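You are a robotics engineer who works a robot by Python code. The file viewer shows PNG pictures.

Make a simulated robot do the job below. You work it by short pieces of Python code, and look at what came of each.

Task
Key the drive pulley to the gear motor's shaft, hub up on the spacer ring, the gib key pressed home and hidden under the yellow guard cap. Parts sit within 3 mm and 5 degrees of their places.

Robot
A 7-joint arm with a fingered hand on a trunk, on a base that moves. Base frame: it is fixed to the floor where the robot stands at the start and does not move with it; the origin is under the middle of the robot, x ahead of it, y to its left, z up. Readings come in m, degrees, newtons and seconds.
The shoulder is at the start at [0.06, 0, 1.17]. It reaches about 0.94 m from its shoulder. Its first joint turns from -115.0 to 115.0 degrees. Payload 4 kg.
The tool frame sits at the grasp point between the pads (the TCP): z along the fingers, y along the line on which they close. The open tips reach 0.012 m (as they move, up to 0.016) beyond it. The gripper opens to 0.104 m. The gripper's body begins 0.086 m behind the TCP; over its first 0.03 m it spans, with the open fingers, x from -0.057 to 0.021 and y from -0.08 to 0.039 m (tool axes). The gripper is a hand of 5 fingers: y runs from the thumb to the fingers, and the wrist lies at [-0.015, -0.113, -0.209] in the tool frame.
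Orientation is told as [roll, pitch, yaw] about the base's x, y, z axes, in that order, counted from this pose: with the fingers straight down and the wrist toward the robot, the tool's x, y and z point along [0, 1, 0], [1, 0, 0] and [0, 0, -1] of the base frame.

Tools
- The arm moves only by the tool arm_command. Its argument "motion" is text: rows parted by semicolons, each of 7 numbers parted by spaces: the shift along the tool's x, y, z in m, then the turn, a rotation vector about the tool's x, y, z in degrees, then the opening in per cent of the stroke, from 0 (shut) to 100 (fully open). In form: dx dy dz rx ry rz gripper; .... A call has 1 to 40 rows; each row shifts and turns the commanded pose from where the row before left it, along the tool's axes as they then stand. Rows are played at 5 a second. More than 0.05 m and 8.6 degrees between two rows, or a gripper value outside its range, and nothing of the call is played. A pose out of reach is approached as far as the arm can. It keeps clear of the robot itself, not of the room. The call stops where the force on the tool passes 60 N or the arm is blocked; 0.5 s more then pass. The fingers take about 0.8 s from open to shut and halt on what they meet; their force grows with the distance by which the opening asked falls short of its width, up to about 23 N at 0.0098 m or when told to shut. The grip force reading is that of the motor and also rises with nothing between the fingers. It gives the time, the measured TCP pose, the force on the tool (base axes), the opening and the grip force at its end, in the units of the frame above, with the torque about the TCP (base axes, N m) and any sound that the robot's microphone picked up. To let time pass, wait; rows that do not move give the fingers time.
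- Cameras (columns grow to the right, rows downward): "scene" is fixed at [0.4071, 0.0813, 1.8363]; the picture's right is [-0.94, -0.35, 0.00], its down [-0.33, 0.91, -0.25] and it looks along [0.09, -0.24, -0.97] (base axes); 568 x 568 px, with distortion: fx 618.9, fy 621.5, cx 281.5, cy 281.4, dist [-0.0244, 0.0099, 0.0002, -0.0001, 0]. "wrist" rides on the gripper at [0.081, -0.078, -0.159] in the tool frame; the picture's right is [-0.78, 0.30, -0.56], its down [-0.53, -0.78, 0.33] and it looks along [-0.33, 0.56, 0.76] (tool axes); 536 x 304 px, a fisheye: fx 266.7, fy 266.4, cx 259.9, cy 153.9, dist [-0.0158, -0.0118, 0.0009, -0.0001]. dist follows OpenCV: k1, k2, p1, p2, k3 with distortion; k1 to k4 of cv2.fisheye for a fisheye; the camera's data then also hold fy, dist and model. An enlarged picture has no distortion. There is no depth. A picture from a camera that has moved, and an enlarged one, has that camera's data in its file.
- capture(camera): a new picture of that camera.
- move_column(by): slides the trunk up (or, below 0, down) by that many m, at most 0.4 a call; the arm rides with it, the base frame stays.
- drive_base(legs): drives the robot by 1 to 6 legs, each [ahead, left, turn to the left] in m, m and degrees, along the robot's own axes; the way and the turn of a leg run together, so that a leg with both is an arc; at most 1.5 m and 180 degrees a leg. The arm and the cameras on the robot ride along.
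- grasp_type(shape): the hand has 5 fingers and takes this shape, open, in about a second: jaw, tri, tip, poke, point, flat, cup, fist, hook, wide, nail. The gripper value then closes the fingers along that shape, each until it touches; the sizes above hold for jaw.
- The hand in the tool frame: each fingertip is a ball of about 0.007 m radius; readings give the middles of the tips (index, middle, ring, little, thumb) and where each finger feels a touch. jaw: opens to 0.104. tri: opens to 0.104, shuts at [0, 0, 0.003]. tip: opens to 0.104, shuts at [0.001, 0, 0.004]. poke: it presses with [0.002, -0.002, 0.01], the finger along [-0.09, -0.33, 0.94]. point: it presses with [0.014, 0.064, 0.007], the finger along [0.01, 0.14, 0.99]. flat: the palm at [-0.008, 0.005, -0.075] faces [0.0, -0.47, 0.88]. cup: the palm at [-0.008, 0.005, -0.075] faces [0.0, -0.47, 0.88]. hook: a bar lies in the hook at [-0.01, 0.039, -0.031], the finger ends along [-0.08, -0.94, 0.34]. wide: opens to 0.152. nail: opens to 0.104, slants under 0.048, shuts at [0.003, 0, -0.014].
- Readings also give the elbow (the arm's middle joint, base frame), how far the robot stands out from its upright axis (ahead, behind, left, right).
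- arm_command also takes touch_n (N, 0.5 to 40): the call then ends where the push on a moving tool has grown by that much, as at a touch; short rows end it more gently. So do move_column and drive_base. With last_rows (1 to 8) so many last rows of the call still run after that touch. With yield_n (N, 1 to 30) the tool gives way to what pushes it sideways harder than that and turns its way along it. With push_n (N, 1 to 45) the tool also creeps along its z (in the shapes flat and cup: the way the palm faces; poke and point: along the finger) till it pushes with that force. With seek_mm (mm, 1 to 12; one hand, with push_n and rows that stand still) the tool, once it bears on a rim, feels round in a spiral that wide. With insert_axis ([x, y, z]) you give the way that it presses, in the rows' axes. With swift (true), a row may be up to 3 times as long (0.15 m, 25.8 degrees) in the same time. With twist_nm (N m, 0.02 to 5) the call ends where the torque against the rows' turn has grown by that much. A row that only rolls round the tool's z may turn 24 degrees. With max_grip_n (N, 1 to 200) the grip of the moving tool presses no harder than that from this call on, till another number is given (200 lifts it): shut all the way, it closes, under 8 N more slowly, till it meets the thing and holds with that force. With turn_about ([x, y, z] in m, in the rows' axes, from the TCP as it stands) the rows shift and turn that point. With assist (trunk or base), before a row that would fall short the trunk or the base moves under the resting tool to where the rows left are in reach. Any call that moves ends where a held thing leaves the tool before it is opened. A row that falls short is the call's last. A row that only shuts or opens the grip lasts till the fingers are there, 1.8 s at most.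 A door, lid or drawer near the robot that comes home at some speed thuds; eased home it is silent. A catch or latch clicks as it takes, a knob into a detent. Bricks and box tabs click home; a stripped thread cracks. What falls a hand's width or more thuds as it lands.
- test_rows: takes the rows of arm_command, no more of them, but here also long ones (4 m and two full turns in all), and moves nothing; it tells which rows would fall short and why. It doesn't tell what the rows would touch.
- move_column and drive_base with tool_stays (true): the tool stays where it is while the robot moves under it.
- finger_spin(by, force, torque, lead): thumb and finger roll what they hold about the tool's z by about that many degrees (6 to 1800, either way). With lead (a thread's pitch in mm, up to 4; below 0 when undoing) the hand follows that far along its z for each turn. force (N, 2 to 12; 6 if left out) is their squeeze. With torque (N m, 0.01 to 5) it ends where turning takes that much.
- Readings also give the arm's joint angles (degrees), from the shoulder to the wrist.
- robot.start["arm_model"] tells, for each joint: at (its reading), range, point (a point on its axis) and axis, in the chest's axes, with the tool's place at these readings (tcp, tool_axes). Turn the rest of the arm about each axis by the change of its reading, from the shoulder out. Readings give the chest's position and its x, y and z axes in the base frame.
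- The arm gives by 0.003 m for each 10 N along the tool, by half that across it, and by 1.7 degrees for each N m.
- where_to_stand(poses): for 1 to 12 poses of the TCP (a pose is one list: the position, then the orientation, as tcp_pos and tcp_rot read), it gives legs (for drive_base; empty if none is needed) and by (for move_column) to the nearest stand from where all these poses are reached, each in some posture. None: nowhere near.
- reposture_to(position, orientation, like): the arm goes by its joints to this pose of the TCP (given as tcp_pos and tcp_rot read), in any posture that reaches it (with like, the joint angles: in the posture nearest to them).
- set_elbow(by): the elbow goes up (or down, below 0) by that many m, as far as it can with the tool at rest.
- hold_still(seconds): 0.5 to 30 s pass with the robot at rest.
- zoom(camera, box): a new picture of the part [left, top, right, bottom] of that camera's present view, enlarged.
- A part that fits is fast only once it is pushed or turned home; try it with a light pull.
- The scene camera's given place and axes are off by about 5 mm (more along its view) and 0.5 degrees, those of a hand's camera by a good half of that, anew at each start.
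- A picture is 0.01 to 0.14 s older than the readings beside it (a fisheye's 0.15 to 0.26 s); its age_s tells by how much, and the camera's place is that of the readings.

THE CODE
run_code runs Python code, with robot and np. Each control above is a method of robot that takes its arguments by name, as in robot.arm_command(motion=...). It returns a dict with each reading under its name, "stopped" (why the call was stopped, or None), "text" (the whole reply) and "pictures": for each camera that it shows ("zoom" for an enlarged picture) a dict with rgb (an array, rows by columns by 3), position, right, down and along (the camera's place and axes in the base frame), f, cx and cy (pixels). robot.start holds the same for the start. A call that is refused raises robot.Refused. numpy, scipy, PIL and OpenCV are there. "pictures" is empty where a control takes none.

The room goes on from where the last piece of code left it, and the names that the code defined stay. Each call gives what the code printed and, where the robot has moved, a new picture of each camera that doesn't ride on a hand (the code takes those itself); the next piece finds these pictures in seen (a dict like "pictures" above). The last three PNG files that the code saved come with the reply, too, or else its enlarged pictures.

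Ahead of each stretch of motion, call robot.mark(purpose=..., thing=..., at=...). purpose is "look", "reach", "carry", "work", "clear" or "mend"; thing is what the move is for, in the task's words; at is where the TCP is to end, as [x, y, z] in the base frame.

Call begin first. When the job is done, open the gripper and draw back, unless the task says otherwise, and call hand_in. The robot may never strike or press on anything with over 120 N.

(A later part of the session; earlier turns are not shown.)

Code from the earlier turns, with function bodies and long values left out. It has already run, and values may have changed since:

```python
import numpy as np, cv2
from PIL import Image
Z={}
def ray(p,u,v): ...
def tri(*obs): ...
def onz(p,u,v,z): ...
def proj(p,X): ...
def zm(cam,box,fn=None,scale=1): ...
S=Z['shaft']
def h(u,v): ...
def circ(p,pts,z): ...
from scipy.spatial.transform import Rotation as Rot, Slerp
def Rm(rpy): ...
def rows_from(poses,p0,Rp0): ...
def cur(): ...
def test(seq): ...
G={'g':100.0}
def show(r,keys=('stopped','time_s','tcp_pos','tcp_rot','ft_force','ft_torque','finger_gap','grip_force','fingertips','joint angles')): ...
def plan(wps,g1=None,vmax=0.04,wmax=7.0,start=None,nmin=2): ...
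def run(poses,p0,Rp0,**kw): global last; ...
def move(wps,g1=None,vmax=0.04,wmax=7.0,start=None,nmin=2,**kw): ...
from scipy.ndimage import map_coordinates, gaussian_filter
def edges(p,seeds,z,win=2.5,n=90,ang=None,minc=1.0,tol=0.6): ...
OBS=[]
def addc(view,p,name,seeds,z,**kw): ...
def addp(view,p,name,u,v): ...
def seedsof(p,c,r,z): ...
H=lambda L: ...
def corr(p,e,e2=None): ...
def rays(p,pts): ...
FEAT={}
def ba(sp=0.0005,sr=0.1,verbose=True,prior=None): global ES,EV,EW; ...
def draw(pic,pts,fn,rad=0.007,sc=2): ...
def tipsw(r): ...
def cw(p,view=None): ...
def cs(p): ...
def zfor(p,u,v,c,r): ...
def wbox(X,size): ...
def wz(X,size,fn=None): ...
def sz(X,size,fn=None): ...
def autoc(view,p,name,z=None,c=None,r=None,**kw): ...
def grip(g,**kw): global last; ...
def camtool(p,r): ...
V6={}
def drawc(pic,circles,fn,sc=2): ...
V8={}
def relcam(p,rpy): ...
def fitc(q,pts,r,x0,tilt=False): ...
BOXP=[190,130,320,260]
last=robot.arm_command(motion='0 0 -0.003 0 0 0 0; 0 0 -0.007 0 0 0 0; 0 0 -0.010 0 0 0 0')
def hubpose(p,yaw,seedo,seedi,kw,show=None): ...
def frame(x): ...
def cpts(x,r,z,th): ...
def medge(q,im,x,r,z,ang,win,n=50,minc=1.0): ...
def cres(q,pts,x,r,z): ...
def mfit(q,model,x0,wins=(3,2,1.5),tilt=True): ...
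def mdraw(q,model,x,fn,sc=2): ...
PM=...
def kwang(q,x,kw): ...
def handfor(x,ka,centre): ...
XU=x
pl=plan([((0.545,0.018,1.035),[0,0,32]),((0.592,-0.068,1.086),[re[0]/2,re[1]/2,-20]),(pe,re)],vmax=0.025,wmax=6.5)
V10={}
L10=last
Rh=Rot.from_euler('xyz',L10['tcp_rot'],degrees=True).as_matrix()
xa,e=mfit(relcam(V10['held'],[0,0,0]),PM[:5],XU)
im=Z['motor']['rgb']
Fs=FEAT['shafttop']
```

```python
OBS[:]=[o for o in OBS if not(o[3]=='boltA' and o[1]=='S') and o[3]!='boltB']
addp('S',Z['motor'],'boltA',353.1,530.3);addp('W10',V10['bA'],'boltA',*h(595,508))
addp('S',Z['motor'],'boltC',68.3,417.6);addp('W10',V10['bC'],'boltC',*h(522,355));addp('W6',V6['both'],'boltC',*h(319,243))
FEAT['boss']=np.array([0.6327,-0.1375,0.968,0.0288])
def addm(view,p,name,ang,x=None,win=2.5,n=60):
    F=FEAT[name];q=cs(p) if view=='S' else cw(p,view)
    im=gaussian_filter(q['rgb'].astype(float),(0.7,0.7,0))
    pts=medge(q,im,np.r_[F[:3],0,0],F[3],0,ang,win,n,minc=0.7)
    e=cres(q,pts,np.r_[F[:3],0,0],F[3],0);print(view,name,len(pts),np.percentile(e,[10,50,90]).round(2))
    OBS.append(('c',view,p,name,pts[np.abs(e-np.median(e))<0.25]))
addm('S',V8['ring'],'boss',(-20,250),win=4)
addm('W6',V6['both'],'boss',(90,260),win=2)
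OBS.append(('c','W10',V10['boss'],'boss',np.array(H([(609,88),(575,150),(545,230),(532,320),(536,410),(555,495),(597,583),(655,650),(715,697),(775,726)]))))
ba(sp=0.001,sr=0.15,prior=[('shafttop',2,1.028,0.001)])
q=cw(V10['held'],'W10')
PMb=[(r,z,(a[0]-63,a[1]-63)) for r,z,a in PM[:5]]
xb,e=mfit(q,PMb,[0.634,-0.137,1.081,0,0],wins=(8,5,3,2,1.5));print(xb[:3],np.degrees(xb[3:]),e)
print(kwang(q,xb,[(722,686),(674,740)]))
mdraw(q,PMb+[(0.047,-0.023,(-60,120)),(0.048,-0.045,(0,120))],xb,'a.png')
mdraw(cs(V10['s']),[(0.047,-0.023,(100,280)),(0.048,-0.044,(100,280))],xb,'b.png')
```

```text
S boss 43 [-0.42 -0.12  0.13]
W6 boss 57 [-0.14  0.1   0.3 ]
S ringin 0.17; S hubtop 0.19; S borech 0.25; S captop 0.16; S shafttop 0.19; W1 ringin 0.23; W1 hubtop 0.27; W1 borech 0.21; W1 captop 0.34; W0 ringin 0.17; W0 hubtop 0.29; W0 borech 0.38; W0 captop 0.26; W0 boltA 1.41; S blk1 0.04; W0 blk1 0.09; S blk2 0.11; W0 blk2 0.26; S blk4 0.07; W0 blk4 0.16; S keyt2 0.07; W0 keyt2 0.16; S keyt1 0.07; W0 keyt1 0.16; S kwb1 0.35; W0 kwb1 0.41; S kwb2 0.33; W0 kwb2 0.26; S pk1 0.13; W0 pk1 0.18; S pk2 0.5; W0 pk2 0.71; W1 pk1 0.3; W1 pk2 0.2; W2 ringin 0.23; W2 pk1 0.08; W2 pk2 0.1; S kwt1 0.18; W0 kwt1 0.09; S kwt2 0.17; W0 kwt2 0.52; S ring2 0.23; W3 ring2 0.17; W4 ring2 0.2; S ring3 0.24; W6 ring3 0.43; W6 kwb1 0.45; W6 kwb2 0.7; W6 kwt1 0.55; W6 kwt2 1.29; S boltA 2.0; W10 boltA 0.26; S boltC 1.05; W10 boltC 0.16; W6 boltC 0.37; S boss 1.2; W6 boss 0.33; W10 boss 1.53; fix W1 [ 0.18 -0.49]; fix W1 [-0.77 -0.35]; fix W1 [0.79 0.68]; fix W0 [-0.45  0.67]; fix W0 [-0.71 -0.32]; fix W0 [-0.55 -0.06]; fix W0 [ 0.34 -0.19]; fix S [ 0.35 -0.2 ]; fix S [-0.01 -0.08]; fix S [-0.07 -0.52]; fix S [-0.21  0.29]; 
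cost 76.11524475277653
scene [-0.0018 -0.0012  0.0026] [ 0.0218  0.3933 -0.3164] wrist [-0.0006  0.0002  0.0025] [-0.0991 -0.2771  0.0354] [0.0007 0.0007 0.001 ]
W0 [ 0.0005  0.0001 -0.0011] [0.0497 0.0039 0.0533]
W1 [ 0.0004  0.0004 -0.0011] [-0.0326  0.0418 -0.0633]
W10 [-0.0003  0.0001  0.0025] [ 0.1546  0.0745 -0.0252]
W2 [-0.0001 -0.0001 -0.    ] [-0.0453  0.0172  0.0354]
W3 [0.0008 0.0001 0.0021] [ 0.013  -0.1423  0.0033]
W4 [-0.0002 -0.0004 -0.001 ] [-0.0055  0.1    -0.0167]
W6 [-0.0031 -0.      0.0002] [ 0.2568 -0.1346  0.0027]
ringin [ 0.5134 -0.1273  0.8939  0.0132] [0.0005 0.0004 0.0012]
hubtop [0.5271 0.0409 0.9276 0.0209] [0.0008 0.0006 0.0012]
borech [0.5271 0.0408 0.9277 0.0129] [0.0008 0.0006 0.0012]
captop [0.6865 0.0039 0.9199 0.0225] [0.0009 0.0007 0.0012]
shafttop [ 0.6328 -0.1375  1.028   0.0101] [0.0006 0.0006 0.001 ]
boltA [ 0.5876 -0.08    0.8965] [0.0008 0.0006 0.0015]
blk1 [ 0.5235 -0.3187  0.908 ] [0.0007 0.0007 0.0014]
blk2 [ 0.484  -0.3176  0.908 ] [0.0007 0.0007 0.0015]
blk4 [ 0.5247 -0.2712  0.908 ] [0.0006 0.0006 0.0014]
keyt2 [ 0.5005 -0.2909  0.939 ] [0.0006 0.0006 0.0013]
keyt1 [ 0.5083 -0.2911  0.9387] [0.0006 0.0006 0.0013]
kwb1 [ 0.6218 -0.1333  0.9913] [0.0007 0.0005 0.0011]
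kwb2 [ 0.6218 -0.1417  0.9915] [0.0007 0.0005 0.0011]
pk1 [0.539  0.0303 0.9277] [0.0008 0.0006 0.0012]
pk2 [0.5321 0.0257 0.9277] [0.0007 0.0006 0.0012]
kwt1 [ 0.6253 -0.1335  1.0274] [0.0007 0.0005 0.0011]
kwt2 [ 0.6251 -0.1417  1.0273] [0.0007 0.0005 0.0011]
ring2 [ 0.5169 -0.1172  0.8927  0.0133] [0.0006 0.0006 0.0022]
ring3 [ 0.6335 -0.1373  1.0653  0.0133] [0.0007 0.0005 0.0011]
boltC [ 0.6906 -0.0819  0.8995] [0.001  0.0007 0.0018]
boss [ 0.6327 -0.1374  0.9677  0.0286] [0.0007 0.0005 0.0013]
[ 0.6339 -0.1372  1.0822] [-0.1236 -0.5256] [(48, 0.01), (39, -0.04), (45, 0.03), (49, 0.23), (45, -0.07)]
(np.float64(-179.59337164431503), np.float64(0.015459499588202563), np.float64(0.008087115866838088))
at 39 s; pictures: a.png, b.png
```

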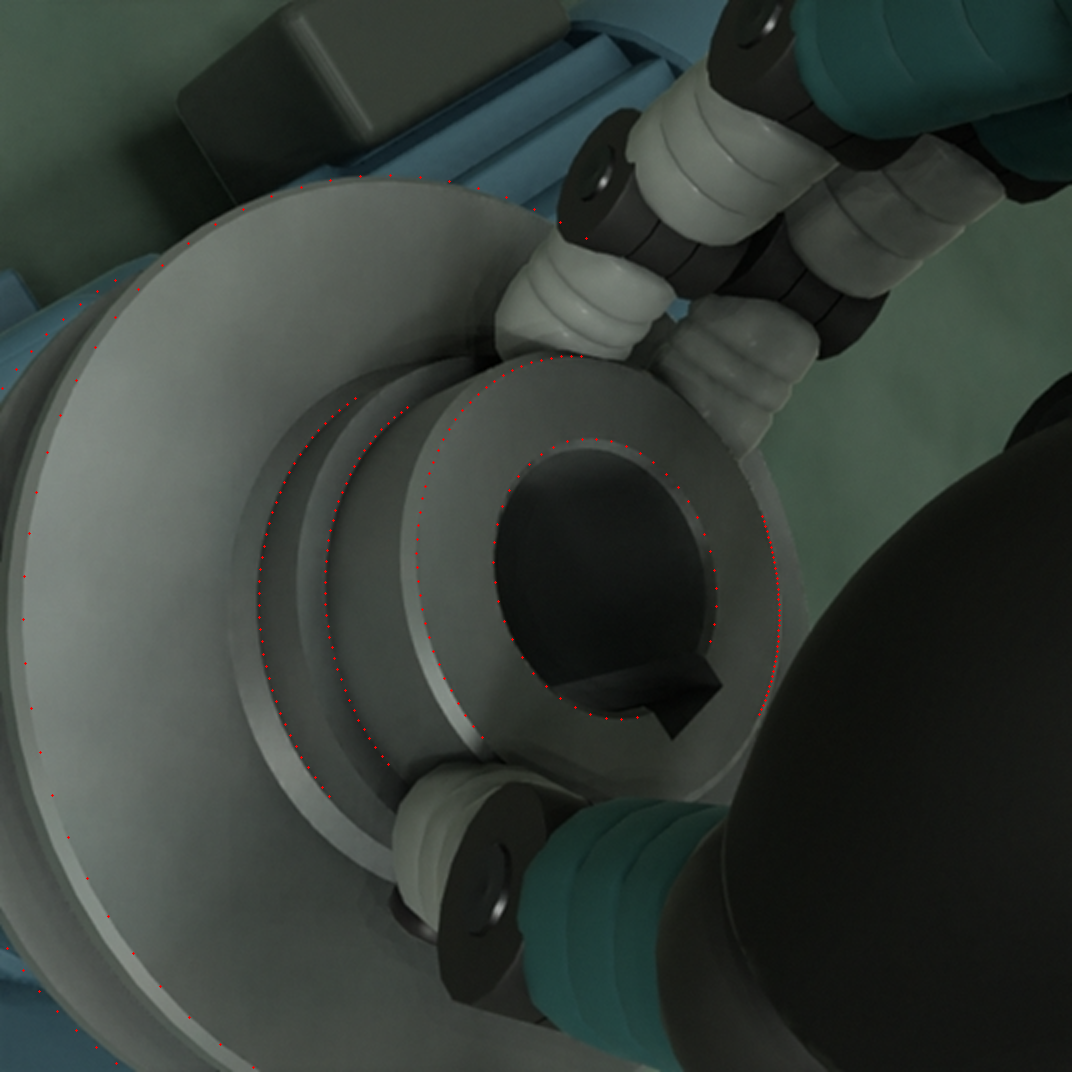

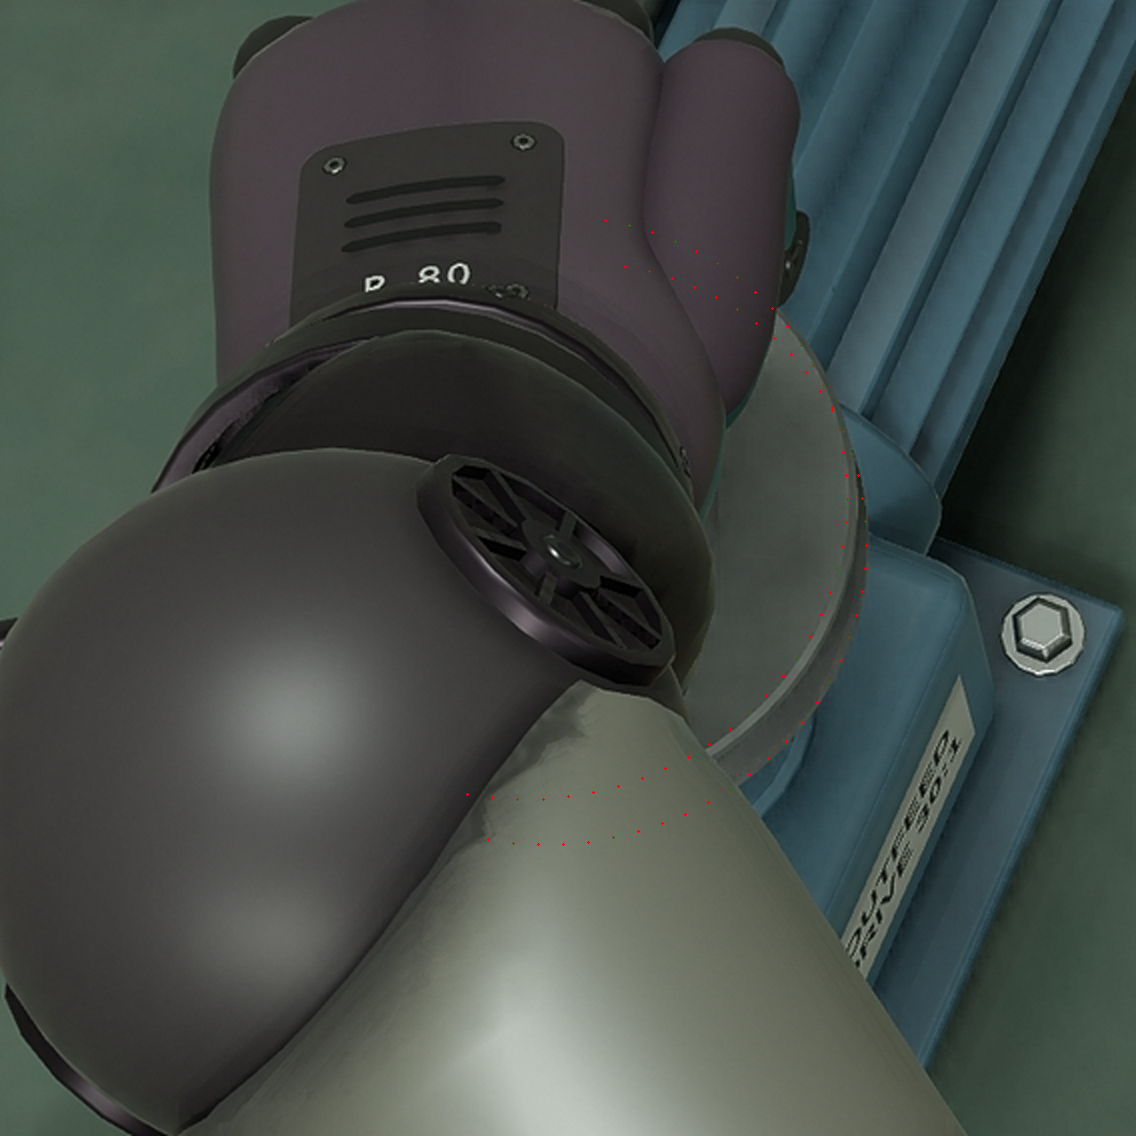

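```python
p,r=cur();Rc=Rm(r)
d=np.array([-0.0011,-0.0003,0]);rv=np.array([0.05,0.3,-1.0])
zs=[-0.002,-0.004,-0.006,-0.008,-0.010,-0.012,-0.015]+list(np.arange(-0.019,-0.0501,-0.005))+[-0.052,-0.054,-0.056,-0.058,-0.060]
poses=[(p+d*min(1,(i+1)/2)+[0,0,z],Rot.from_rotvec(rv*min(1,(i+1)/2),degrees=True).as_matrix()@Rc,0) for i,z in enumerate(zs)]
run(poses,p,Rc,touch_n=6)
V11={};L11=last
V11['held']=zm('wrist',BOXP,'a.png',2)
V11['kw']=zm('wrist',[235,175,290,230],'b.png',2)
```

```text
time_s: 43.6
tcp_pos: [0.6334, -0.1359, 1.024]
tcp_rot: [-2.4, -1.3, -63.8]
ft_force: [1.1, -0.6, -8.7]
ft_torque: [0.05, 0.0, 0.0]
finger_gap: 0.0316
grip_force: 23.1
shape: tri
fingertips: [[0.0088, 0.0241, 0.0043], [-0.0089, 0.0246, 0.0043], [-0.0246, -0.005, -0.0655], [-0.0376, -0.0062, -0.0716], [0.0003, -0.027, 0.0036]]
touch: [[0.0072, 0.0203, 0.004], [-0.0068, 0.0217, 0.0043], -, -, [-0.0001, -0.0219, 0.0029]]
joint angles: [-33.1, 58.4, -62.3, 84.6, 24.1, 39.1, 44.3]
elbow: [0.3126, 0.1636, 1.3537]
joints allow a turn about the tool's z of: [90.0, -180.0]
trunk travel left (down, up): [-0.751, 0.239]
robot x, y, heading: [0.0001, -0.0005, -0.1]
stands out: [0.675, 0.276, 0.276, 0.276]
chest position: [0.0028, 0.0006, 1.17]
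chest axes: [[1.0, -0.0001, -0.0026], [0.0001, 1.0, -0.0008], [0.0026, 0.0008, 1.0]]
stopped in row 19: the force on the tool changed by as much as was asked; the commanded pose now lies on the row's line, as far along as the tool got
at 44 s; pictures: scene, a.png, b.png
```

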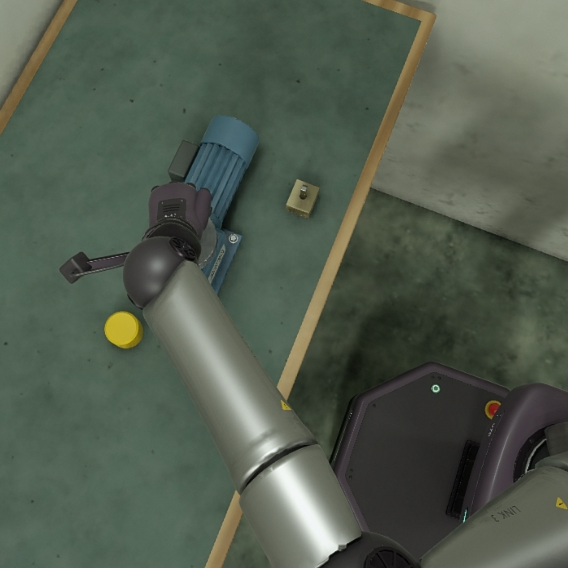

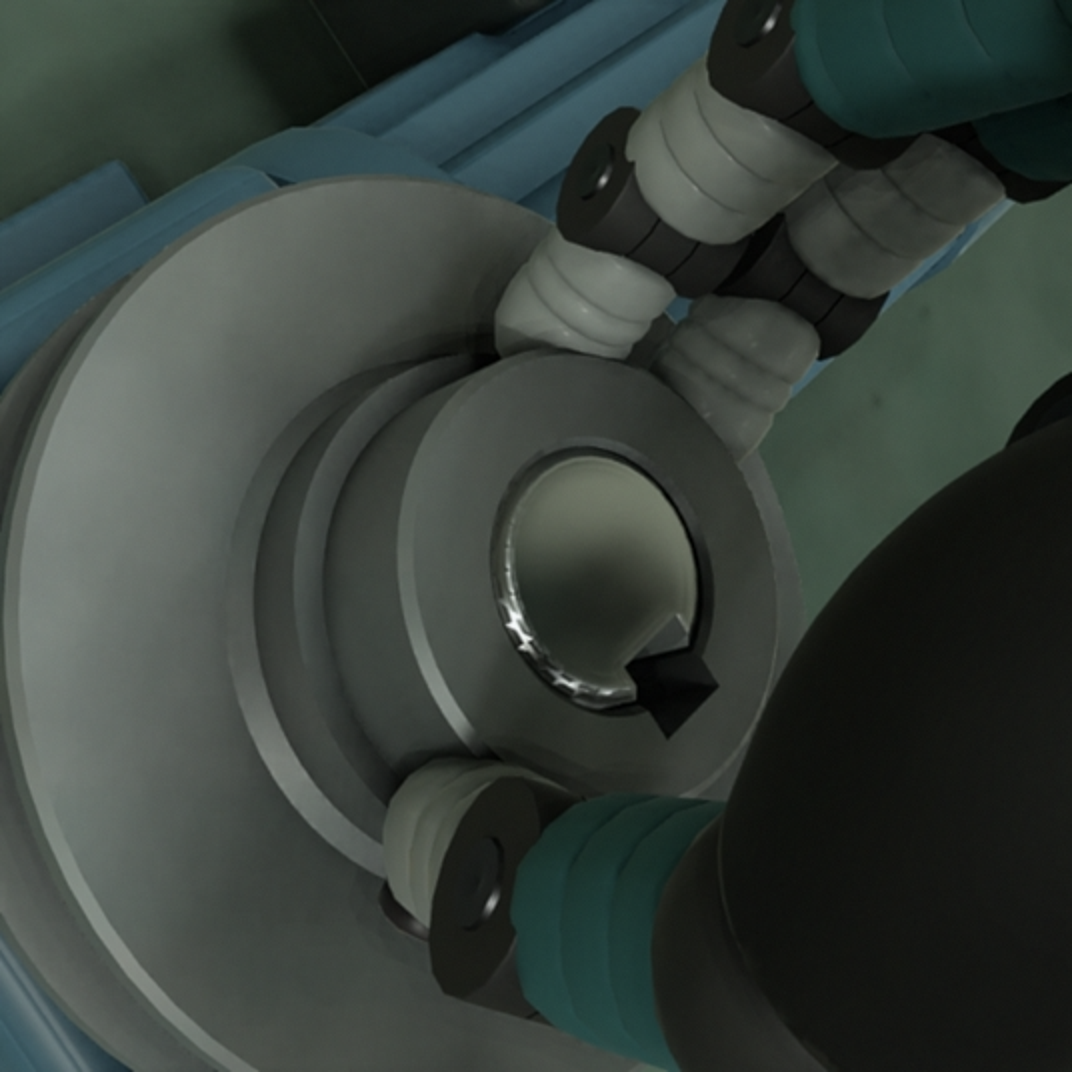

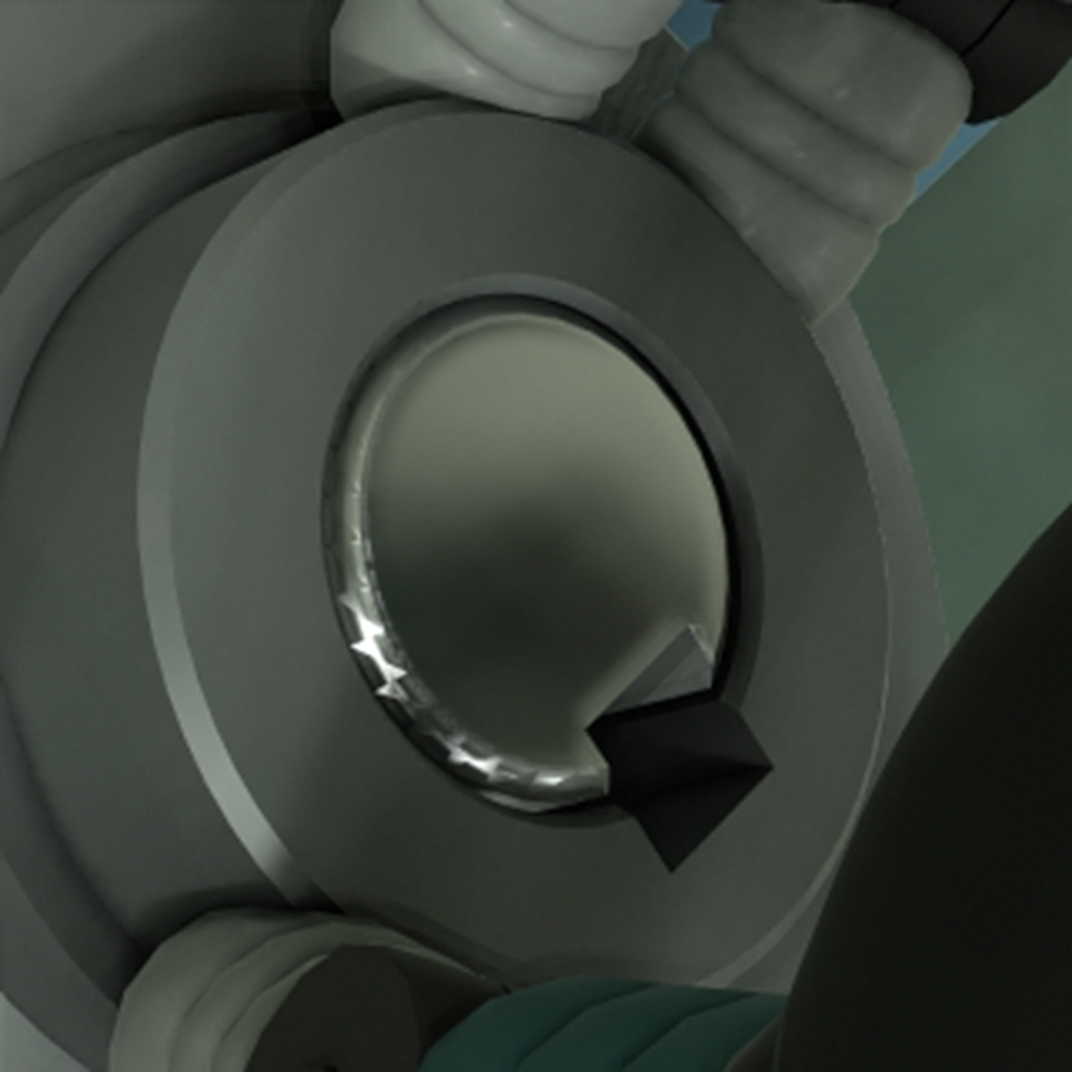

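```python
q=cw(V11['kw'])
xb2,e=mfit(q,[(0.02095,0,(-40,100)),(0.02095,0,(-160,-105)),(0.0129,0,(-150,150))],[0.6325,-0.137,1.028,0,0],wins=(20,12,8,5,3,2,1.5),tilt=False);print(xb2,e)
q1=cw(V11['held']);xb1,e=mfit(q1,PMb,np.r_[xb2[:3],0,0],wins=(4,3,2,1.5));print(xb1[:3],np.degrees(xb1[3:]),e)
im=V11['kw']['rgb'][290:460,270:410]
im=np.clip((im.astype(float)/255)**0.6*330,0,255).astype(np.uint8)
Image.fromarray(cv2.resize(im,None,fx=6,fy=6,interpolation=cv2.INTER_CUBIC)).save('a.png')
mdraw(q,[(0.02095,0,(0,360)),(0.0129,0,(0,360)),(0.0101,0,(0,360))],xb2,'b.png')
```

```text
[ 0.6334 -0.1323  1.0344 -0.     -0.    ] [(44, 0.0), (43, 0.0), (18, -0.01)]
[ 0.6341 -0.1299  1.0374] [ 0.7691 -1.7842] [(40, -0.03), (45, -0.01), (22, 0.05), (47, -0.02), (32, 0.06)]
at 44 s; pictures: a.png, b.png
```

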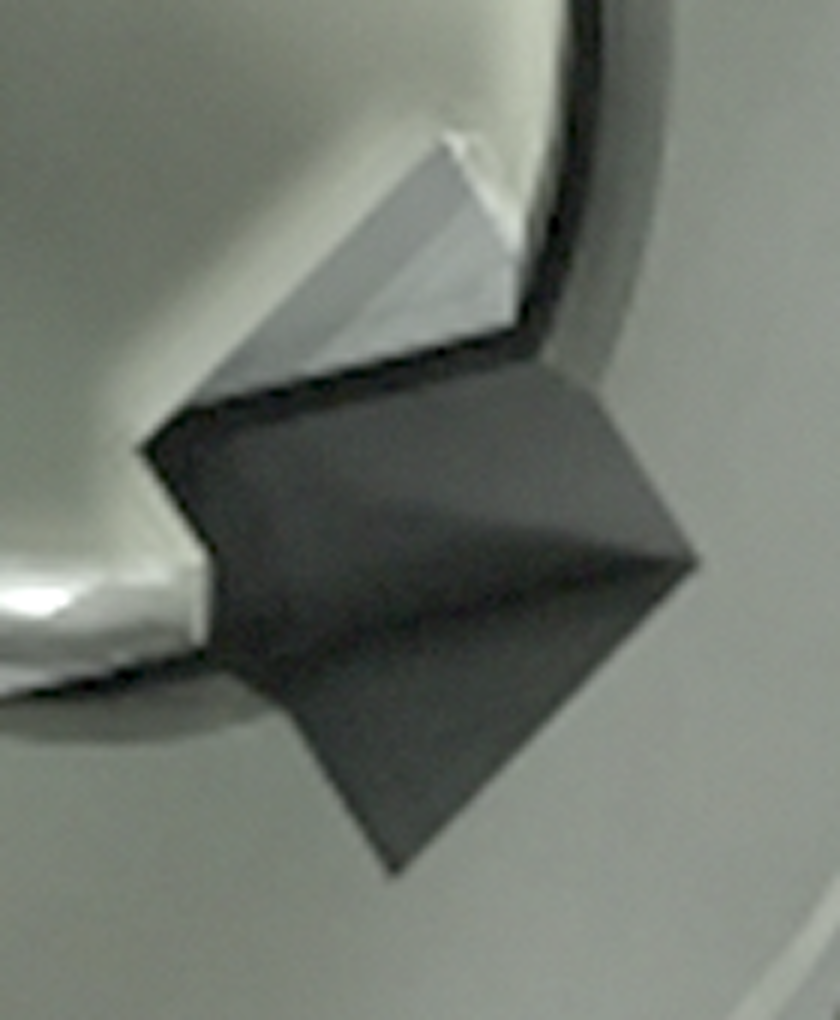

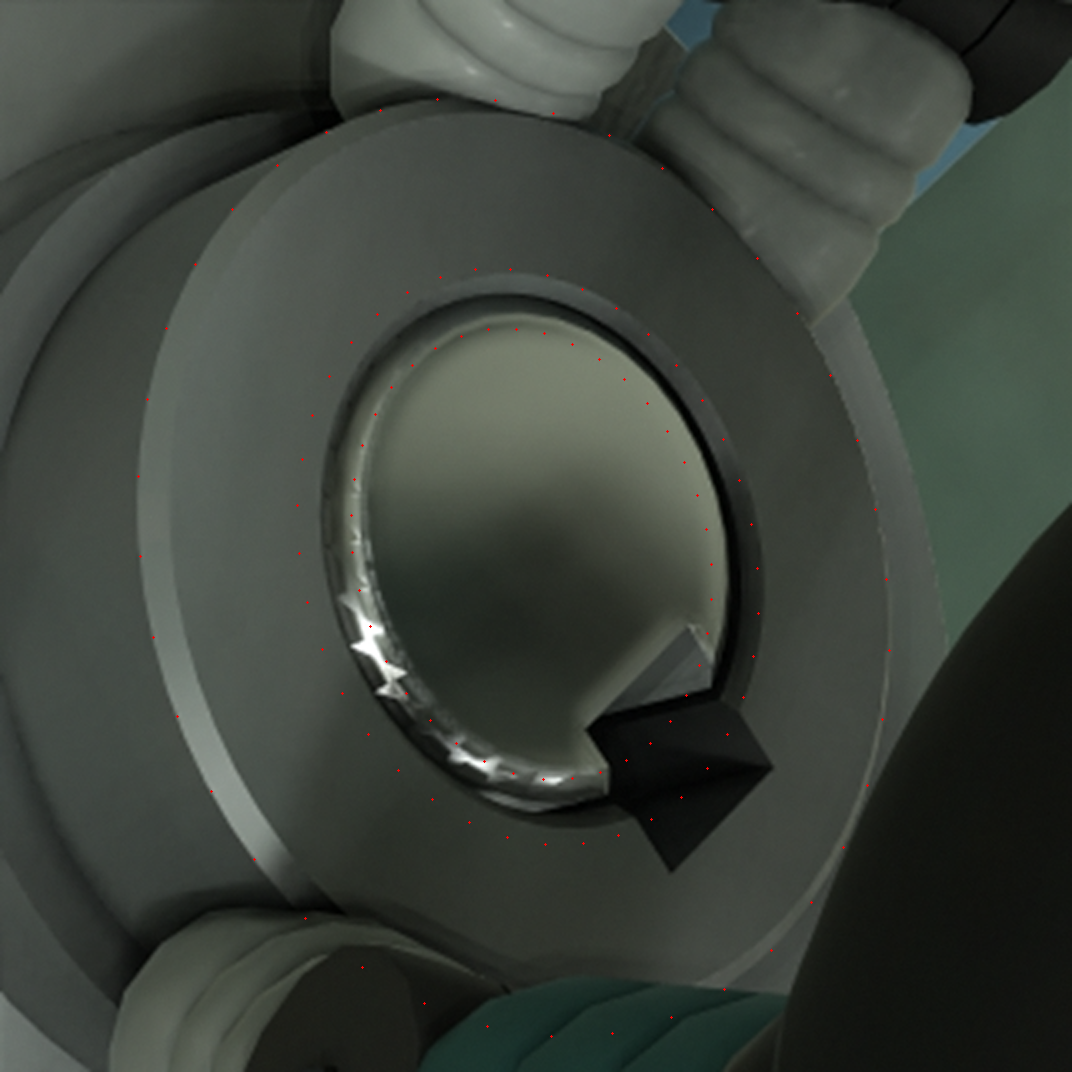

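```python
pts=edges(q,H([(168,500),(470,112),(887,620),(770,935),(270,810),(200,330)]),1.0275,win=2,ang=(-30,100))[0]
pts=np.r_[pts,edges(q,H([(168,500),(470,112),(887,620),(770,935),(270,810),(200,330)]),1.0275,win=2,ang=(-170,-110))[0]]
x0,e=fitc(q,pts,0.02095,[0.6325,-0.137,1.028]);print(x0,e)
MK=[(0.02095,0,(-40,100)),(0.02095,0,(-170,-110)),(0.0129,0,(-150,150))]
xb2,e=mfit(q,MK,np.r_[x0,0,0],wins=(2,1.5),tilt=False);print(xb2,e)
def cr(u,v): return 270+(u+0.5)/6-0.5,290+(v+0.5)/6-0.5
z0=xb2[2]
hk=[onz(q,*cr(*u),z0)-xb2[:3] for u in [(701,563),(394,882),(600,398),(289,710)]]
print(np.array(hk))
m=(hk[0]+hk[1])/2;print('hub kw',np.degrees(np.arctan2(m[1],m[0]))%360,np.degrees(np.arctan2(*(hk[1]-hk[0])[1::-1]))+90)
xs,e=mfit(q,[(0.0101,0,(-30,140))],xb2,wins=(3,2),tilt=False);print('shaft',xs-xb2,e)
for dz in (-0.001,-0.0005,0,0.0005):
    sk=[onz(q,*cr(*u),z0+dz)-xb2[:3] for u in [(445,143),(137,448)]]
    m=(sk[0]+sk[1])/2;print(dz,np.array(sk)[:,:2].ravel(),'shaft kw',np.degrees(np.arctan2(m[1],m[0]))%360,np.degrees(np.arctan2(*(sk[1]-sk[0])[1::-1]))+90)
mdraw(q,[(0.02095,0,(0,360)),(0.0129,0,(0,360)),(0.0101,0,(0,360))],xb2,'b.png')
# shaft keyway direction from the scene picture
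Sc=cs(S);c=FEAT['shafttop']
a=onz(Sc,*h(632,362),1.0275);b=onz(Sc,*h(563,510),1.0275);m=(a+b)/2-c[:3];print('scene',np.degrees(np.arctan2(m[1],m[0]))%360,np.degrees(np.arctan2(*(b-a)[1::-1]))+90)
```

```text
[ 0.6314 -0.1374  1.0286] 0.04601680798610958
[ 0.6314 -0.1374  1.0287 -0.     -0.    ] [(48, -0.0), (50, -0.02), (45, 0.06)]
[[-0.0156 -0.0036  0.    ]
 [-0.0152  0.0048  0.    ]
 [-0.0125 -0.0038  0.    ]
 [-0.0121  0.0046  0.    ]]
hub kw 177.74265771573968 177.7490464713598
shaft [0.0007 0.0015 0.0021 0.     0.    ] [(32, 0.0)]
-0.001 [-0.0081 -0.0048 -0.0078  0.0035] shaft kw 184.77386183671808 178.19196925107903
-0.0005 [-0.0079 -0.0044 -0.0076  0.0039] shaft kw 182.11220976390118 178.19196925107923
0 [-0.0077 -0.0041 -0.0074  0.0042] shaft kw 179.3169511099251 178.19196925107946
0.0005 [-0.0075 -0.0037 -0.0073  0.0046] shaft kw 176.39206445115013 178.1919692510789
scene 180.22710499697052 178.5806061095554
at 44 s; pictures: b.png
```

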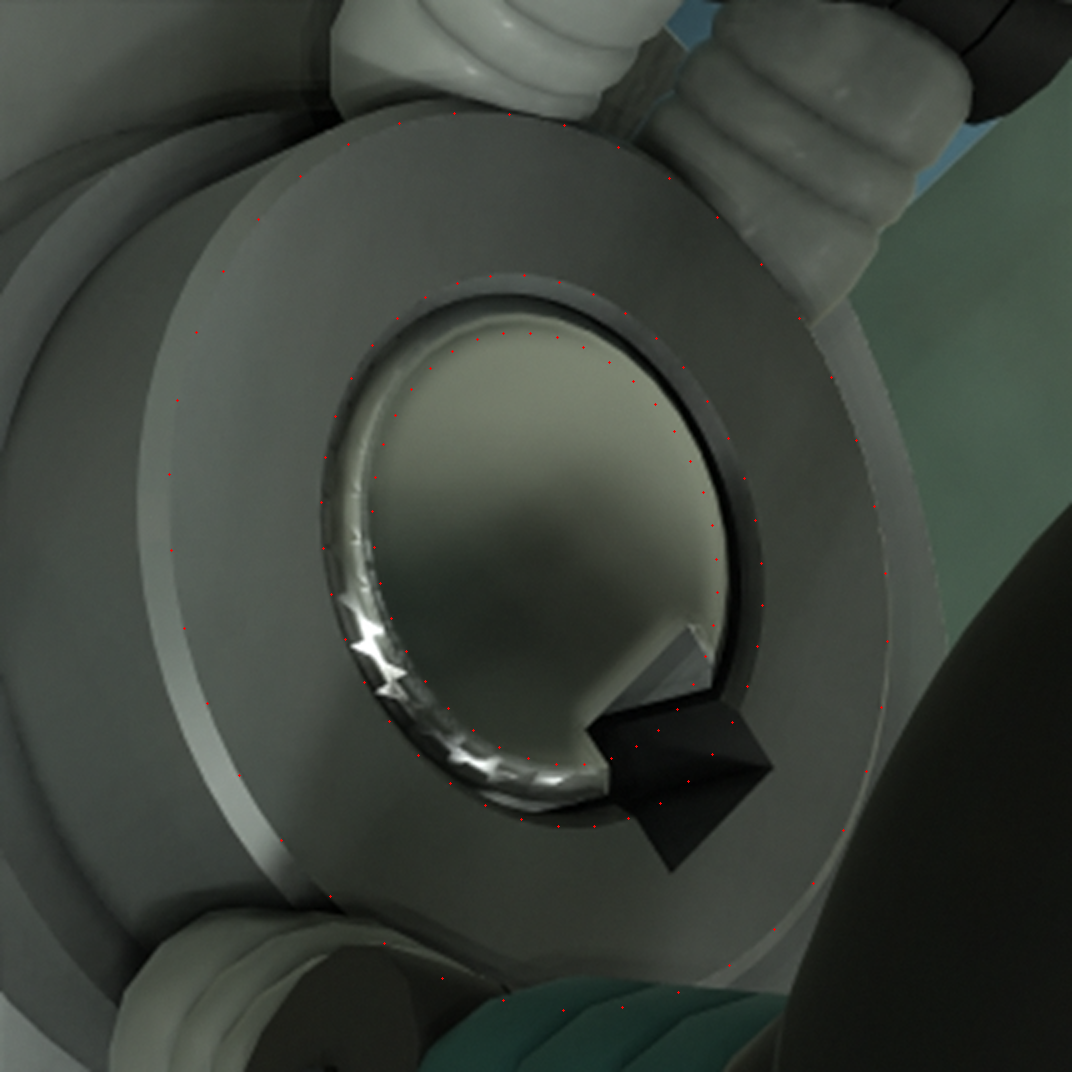

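```python
p,r=cur();Rc=Rm(r)
Rn=Rot.from_euler('z',0.65,degrees=True).as_matrix()@Rc
run([(p+[0,0,-0.0002],Rn,0),(p+[0,0,-0.0012],Rn,0),(p+[0,0,-0.0028],Rn,0)],p,Rc)
robot.mark(purpose='clear',thing='drive pulley',at=[0.633,-0.137,1.06])
grip(58)
V12={};L12=last
V12['kw']=zm('wrist',[235,175,290,230],'b.png',2)
im=V12['kw']['rgb'][290:460,270:410]
im=np.clip((im.astype(float)/255)**0.6*330,0,255).astype(np.uint8)
Image.fromarray(cv2.resize(im,None,fx=6,fy=6,interpolation=cv2.INTER_CUBIC)).save('a.png')
```

```text
time_s: 44.5
tcp_pos: [0.6333, -0.1363, 1.0236]
tcp_rot: [-2.4, -1.3, -63.2]
ft_force: [0.9, 0.5, -1.9]
ft_torque: [0.09, 0.0, -0.03]
finger_gap: 0.0315
grip_force: 23.1
shape: tri
fingertips: [[0.0088, 0.0241, 0.0043], [-0.0089, 0.0246, 0.0043], [-0.0246, -0.005, -0.0655], [-0.0376, -0.0062, -0.0716], [0.0003, -0.027, 0.0036]]
touch: [[0.0079, 0.0201, 0.0042], [-0.0072, 0.0212, 0.0042], -, -, [0.0003, -0.0219, 0.0023]]
joint angles: [-32.8, 58.2, -61.9, 84.8, 24.1, 38.6, 43.7]
elbow: [0.3102, 0.1605, 1.354]
joints allow a turn about the tool's z of: [90.0, -180.0]
trunk travel left (down, up): [-0.751, 0.239]
robot x, y, heading: [0.0001, -0.0005, -0.1]
stands out: [0.675, 0.276, 0.276, 0.276]
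chest position: [0.0025, 0.0009, 1.1702]
chest axes: [[1.0, 0.0002, -0.0023], [-0.0002, 1.0, -0.001], [0.0023, 0.001, 1.0]]
time_s: 46.8
tcp_pos: [0.633, -0.1361, 1.0242]
tcp_rot: [-2.4, -1.4, -63.2]
ft_force: [0.2, -1.0, 0.0]
mean force: [0.43, 0.31, -2.15]
ft_torque: [0.0, 0.02, 0.01]
finger_gap: 0.0613
grip_force: 0.0
shape: tri
fingertips: [[0.0085, 0.0379, 0.0043], [-0.0088, 0.038, 0.0048], [-0.0251, -0.0075, -0.0557], [-0.0361, -0.0081, -0.0617], [0.0003, -0.0389, 0.0025]]
joint angles: [-32.9, 58.3, -62.0, 84.7, 23.9, 38.7, 43.8]
elbow: [0.3087, 0.1614, 1.3562]
joints allow a turn about the tool's z of: [90.0, -180.0]
trunk travel left (down, up): [-0.75, 0.24]
robot x, y, heading: [0.0001, -0.0005, -0.1]
stands out: [0.677, 0.276, 0.276, 0.276]
chest position: [0.0019, 0.0014, 1.1701]
chest axes: [[1.0, 0.0, -0.0019], [0.0, 1.0, -0.001], [0.0019, 0.001, 1.0]]
at 47 s; pictures: scene, b.png, a.png
```

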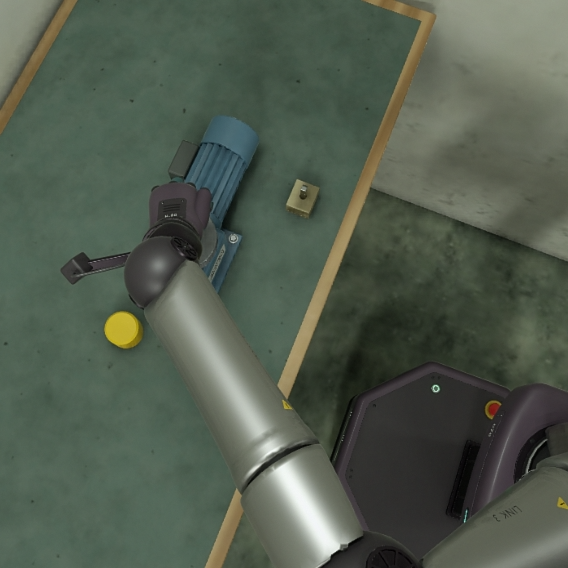

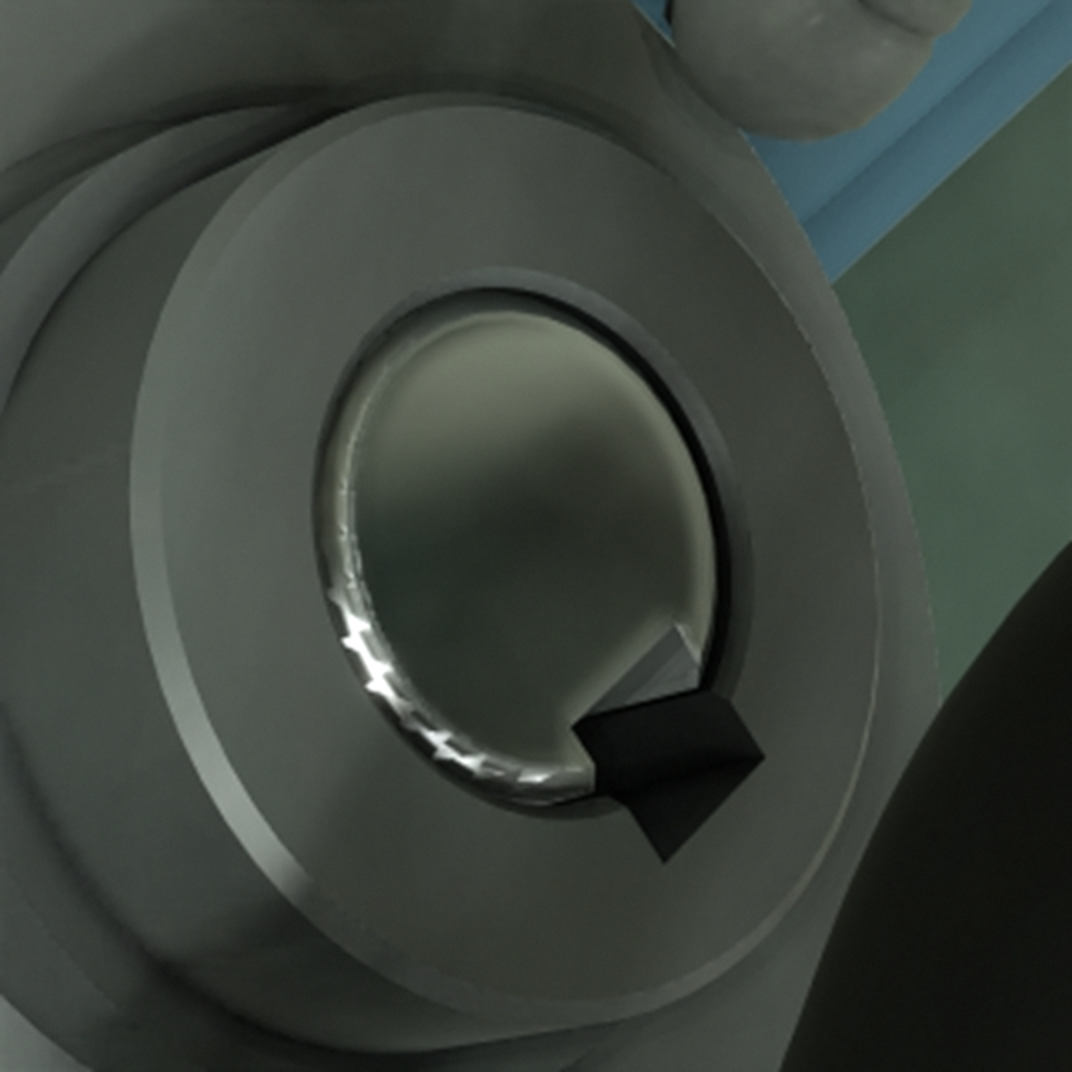

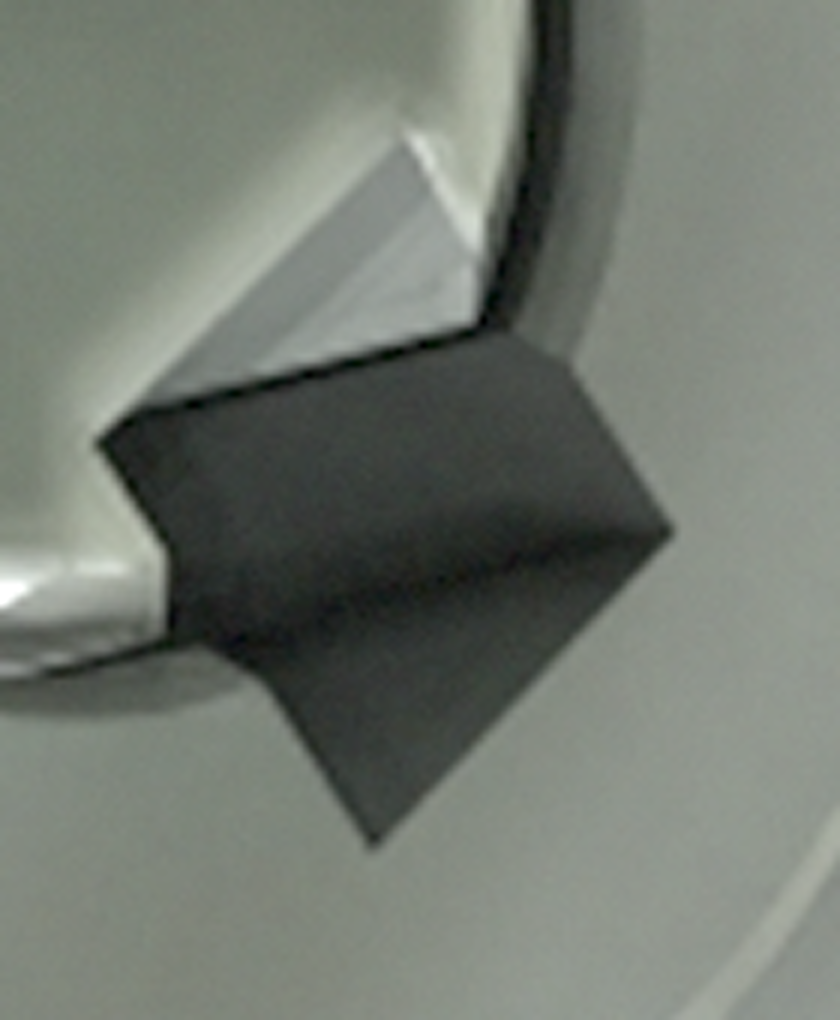

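```python
move([((0.633,-0.136,1.045),[-1.5,-1,-63]),((0.622,-0.150,1.07),[0,0,-56])],vmax=0.025)
robot.mark(purpose='reach',thing='gib key',at=[0.5043,-0.295,0.934])
last=robot.grasp_type(shape='tip');print(last['fingertips']);G['g']=100
move([((0.535,-0.255,1.04),-12),((0.505,-0.2945,0.98),-1),((0.5045,-0.2955,0.956),-1)],g1=28,vmax=0.035)
V13={};L13=last
V13['w']=wz([0.5043,-0.2945,0.935],90,'a.png')
V13['s']=sz([0.5043,-0.2945,0.94],50,'b.png')
V13['hub']=sz([0.6327,-0.1375,1.028],40,'c.png')
```

```text
time_s: 48.2
tcp_pos: [0.6224, -0.1499, 1.0653]
tcp_rot: [-0.1, 0.1, -56.2]
ft_force: [0.8, -0.1, 0.0]
ft_torque: [0.0, -0.02, -0.01]
finger_gap: 0.0613
grip_force: 0.1
shape: tri
fingertips: [[0.0085, 0.0379, 0.0043], [-0.0088, 0.038, 0.0048], [-0.025, -0.0063, -0.055], [-0.0361, -0.0081, -0.0617], [-0.0006, -0.0386, 0.0029]]
joint angles: [-30.0, 48.1, -59.0, 88.4, 23.0, 35.0, 32.4]
elbow: [0.2893, 0.1333, 1.405]
joints allow a turn about the tool's z of: [100.0, -170.0]
trunk travel left (down, up): [-0.75, 0.24]
robot x, y, heading: [0.0001, -0.0005, -0.1]
stands out: [0.671, 0.276, 0.276, 0.276]
chest position: [0.0018, 0.0012, 1.17]
chest axes: [[1.0, 0.0, -0.0018], [0.0, 1.0, -0.0008], [0.0018, 0.0008, 1.0]]
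[[0.0003, 0.0574, 0.0016], [-0.0087, -0.0025, -0.0448], [-0.025, -0.0063, -0.055], [-0.0361, -0.0081, -0.0617], [-0.0007, -0.0592, 0.0021]]
time_s: 52.8
tcp_pos: [0.5063, -0.297, 0.956]
tcp_rot: [0.0, -0.2, -0.6]
ft_force: [-0.4, -0.2, 0.8]
ft_torque: [-0.01, 0.0, -0.02]
finger_gap: 0.0304
grip_force: 0.1
shape: tip
fingertips: [[-0.0007, 0.0219, 0.0042], [-0.0082, -0.0037, -0.0468], [-0.025, -0.0063, -0.055], [-0.0361, -0.0081, -0.0617], [0.0, -0.0229, 0.0024]]
joint angles: [59.2, 43.0, 21.2, 99.3, 43.1, 17.0, -85.1]
elbow: [0.1803, -0.2056, 1.4226]
joints allow a turn about the tool's z of: [40.0, -160.0]
trunk travel left (down, up): [-0.75, 0.24]
robot x, y, heading: [0.0001, -0.0005, -0.1]
stands out: [0.553, 0.276, 0.276, 0.36]
chest position: [0.0011, -0.0008, 1.1708]
chest axes: [[1.0, 0.0, -0.0012], [0.0, 1.0, 0.0007], [0.0012, -0.0007, 1.0]]
at 53 s; pictures: scene, a.png, b.png, c.png
```

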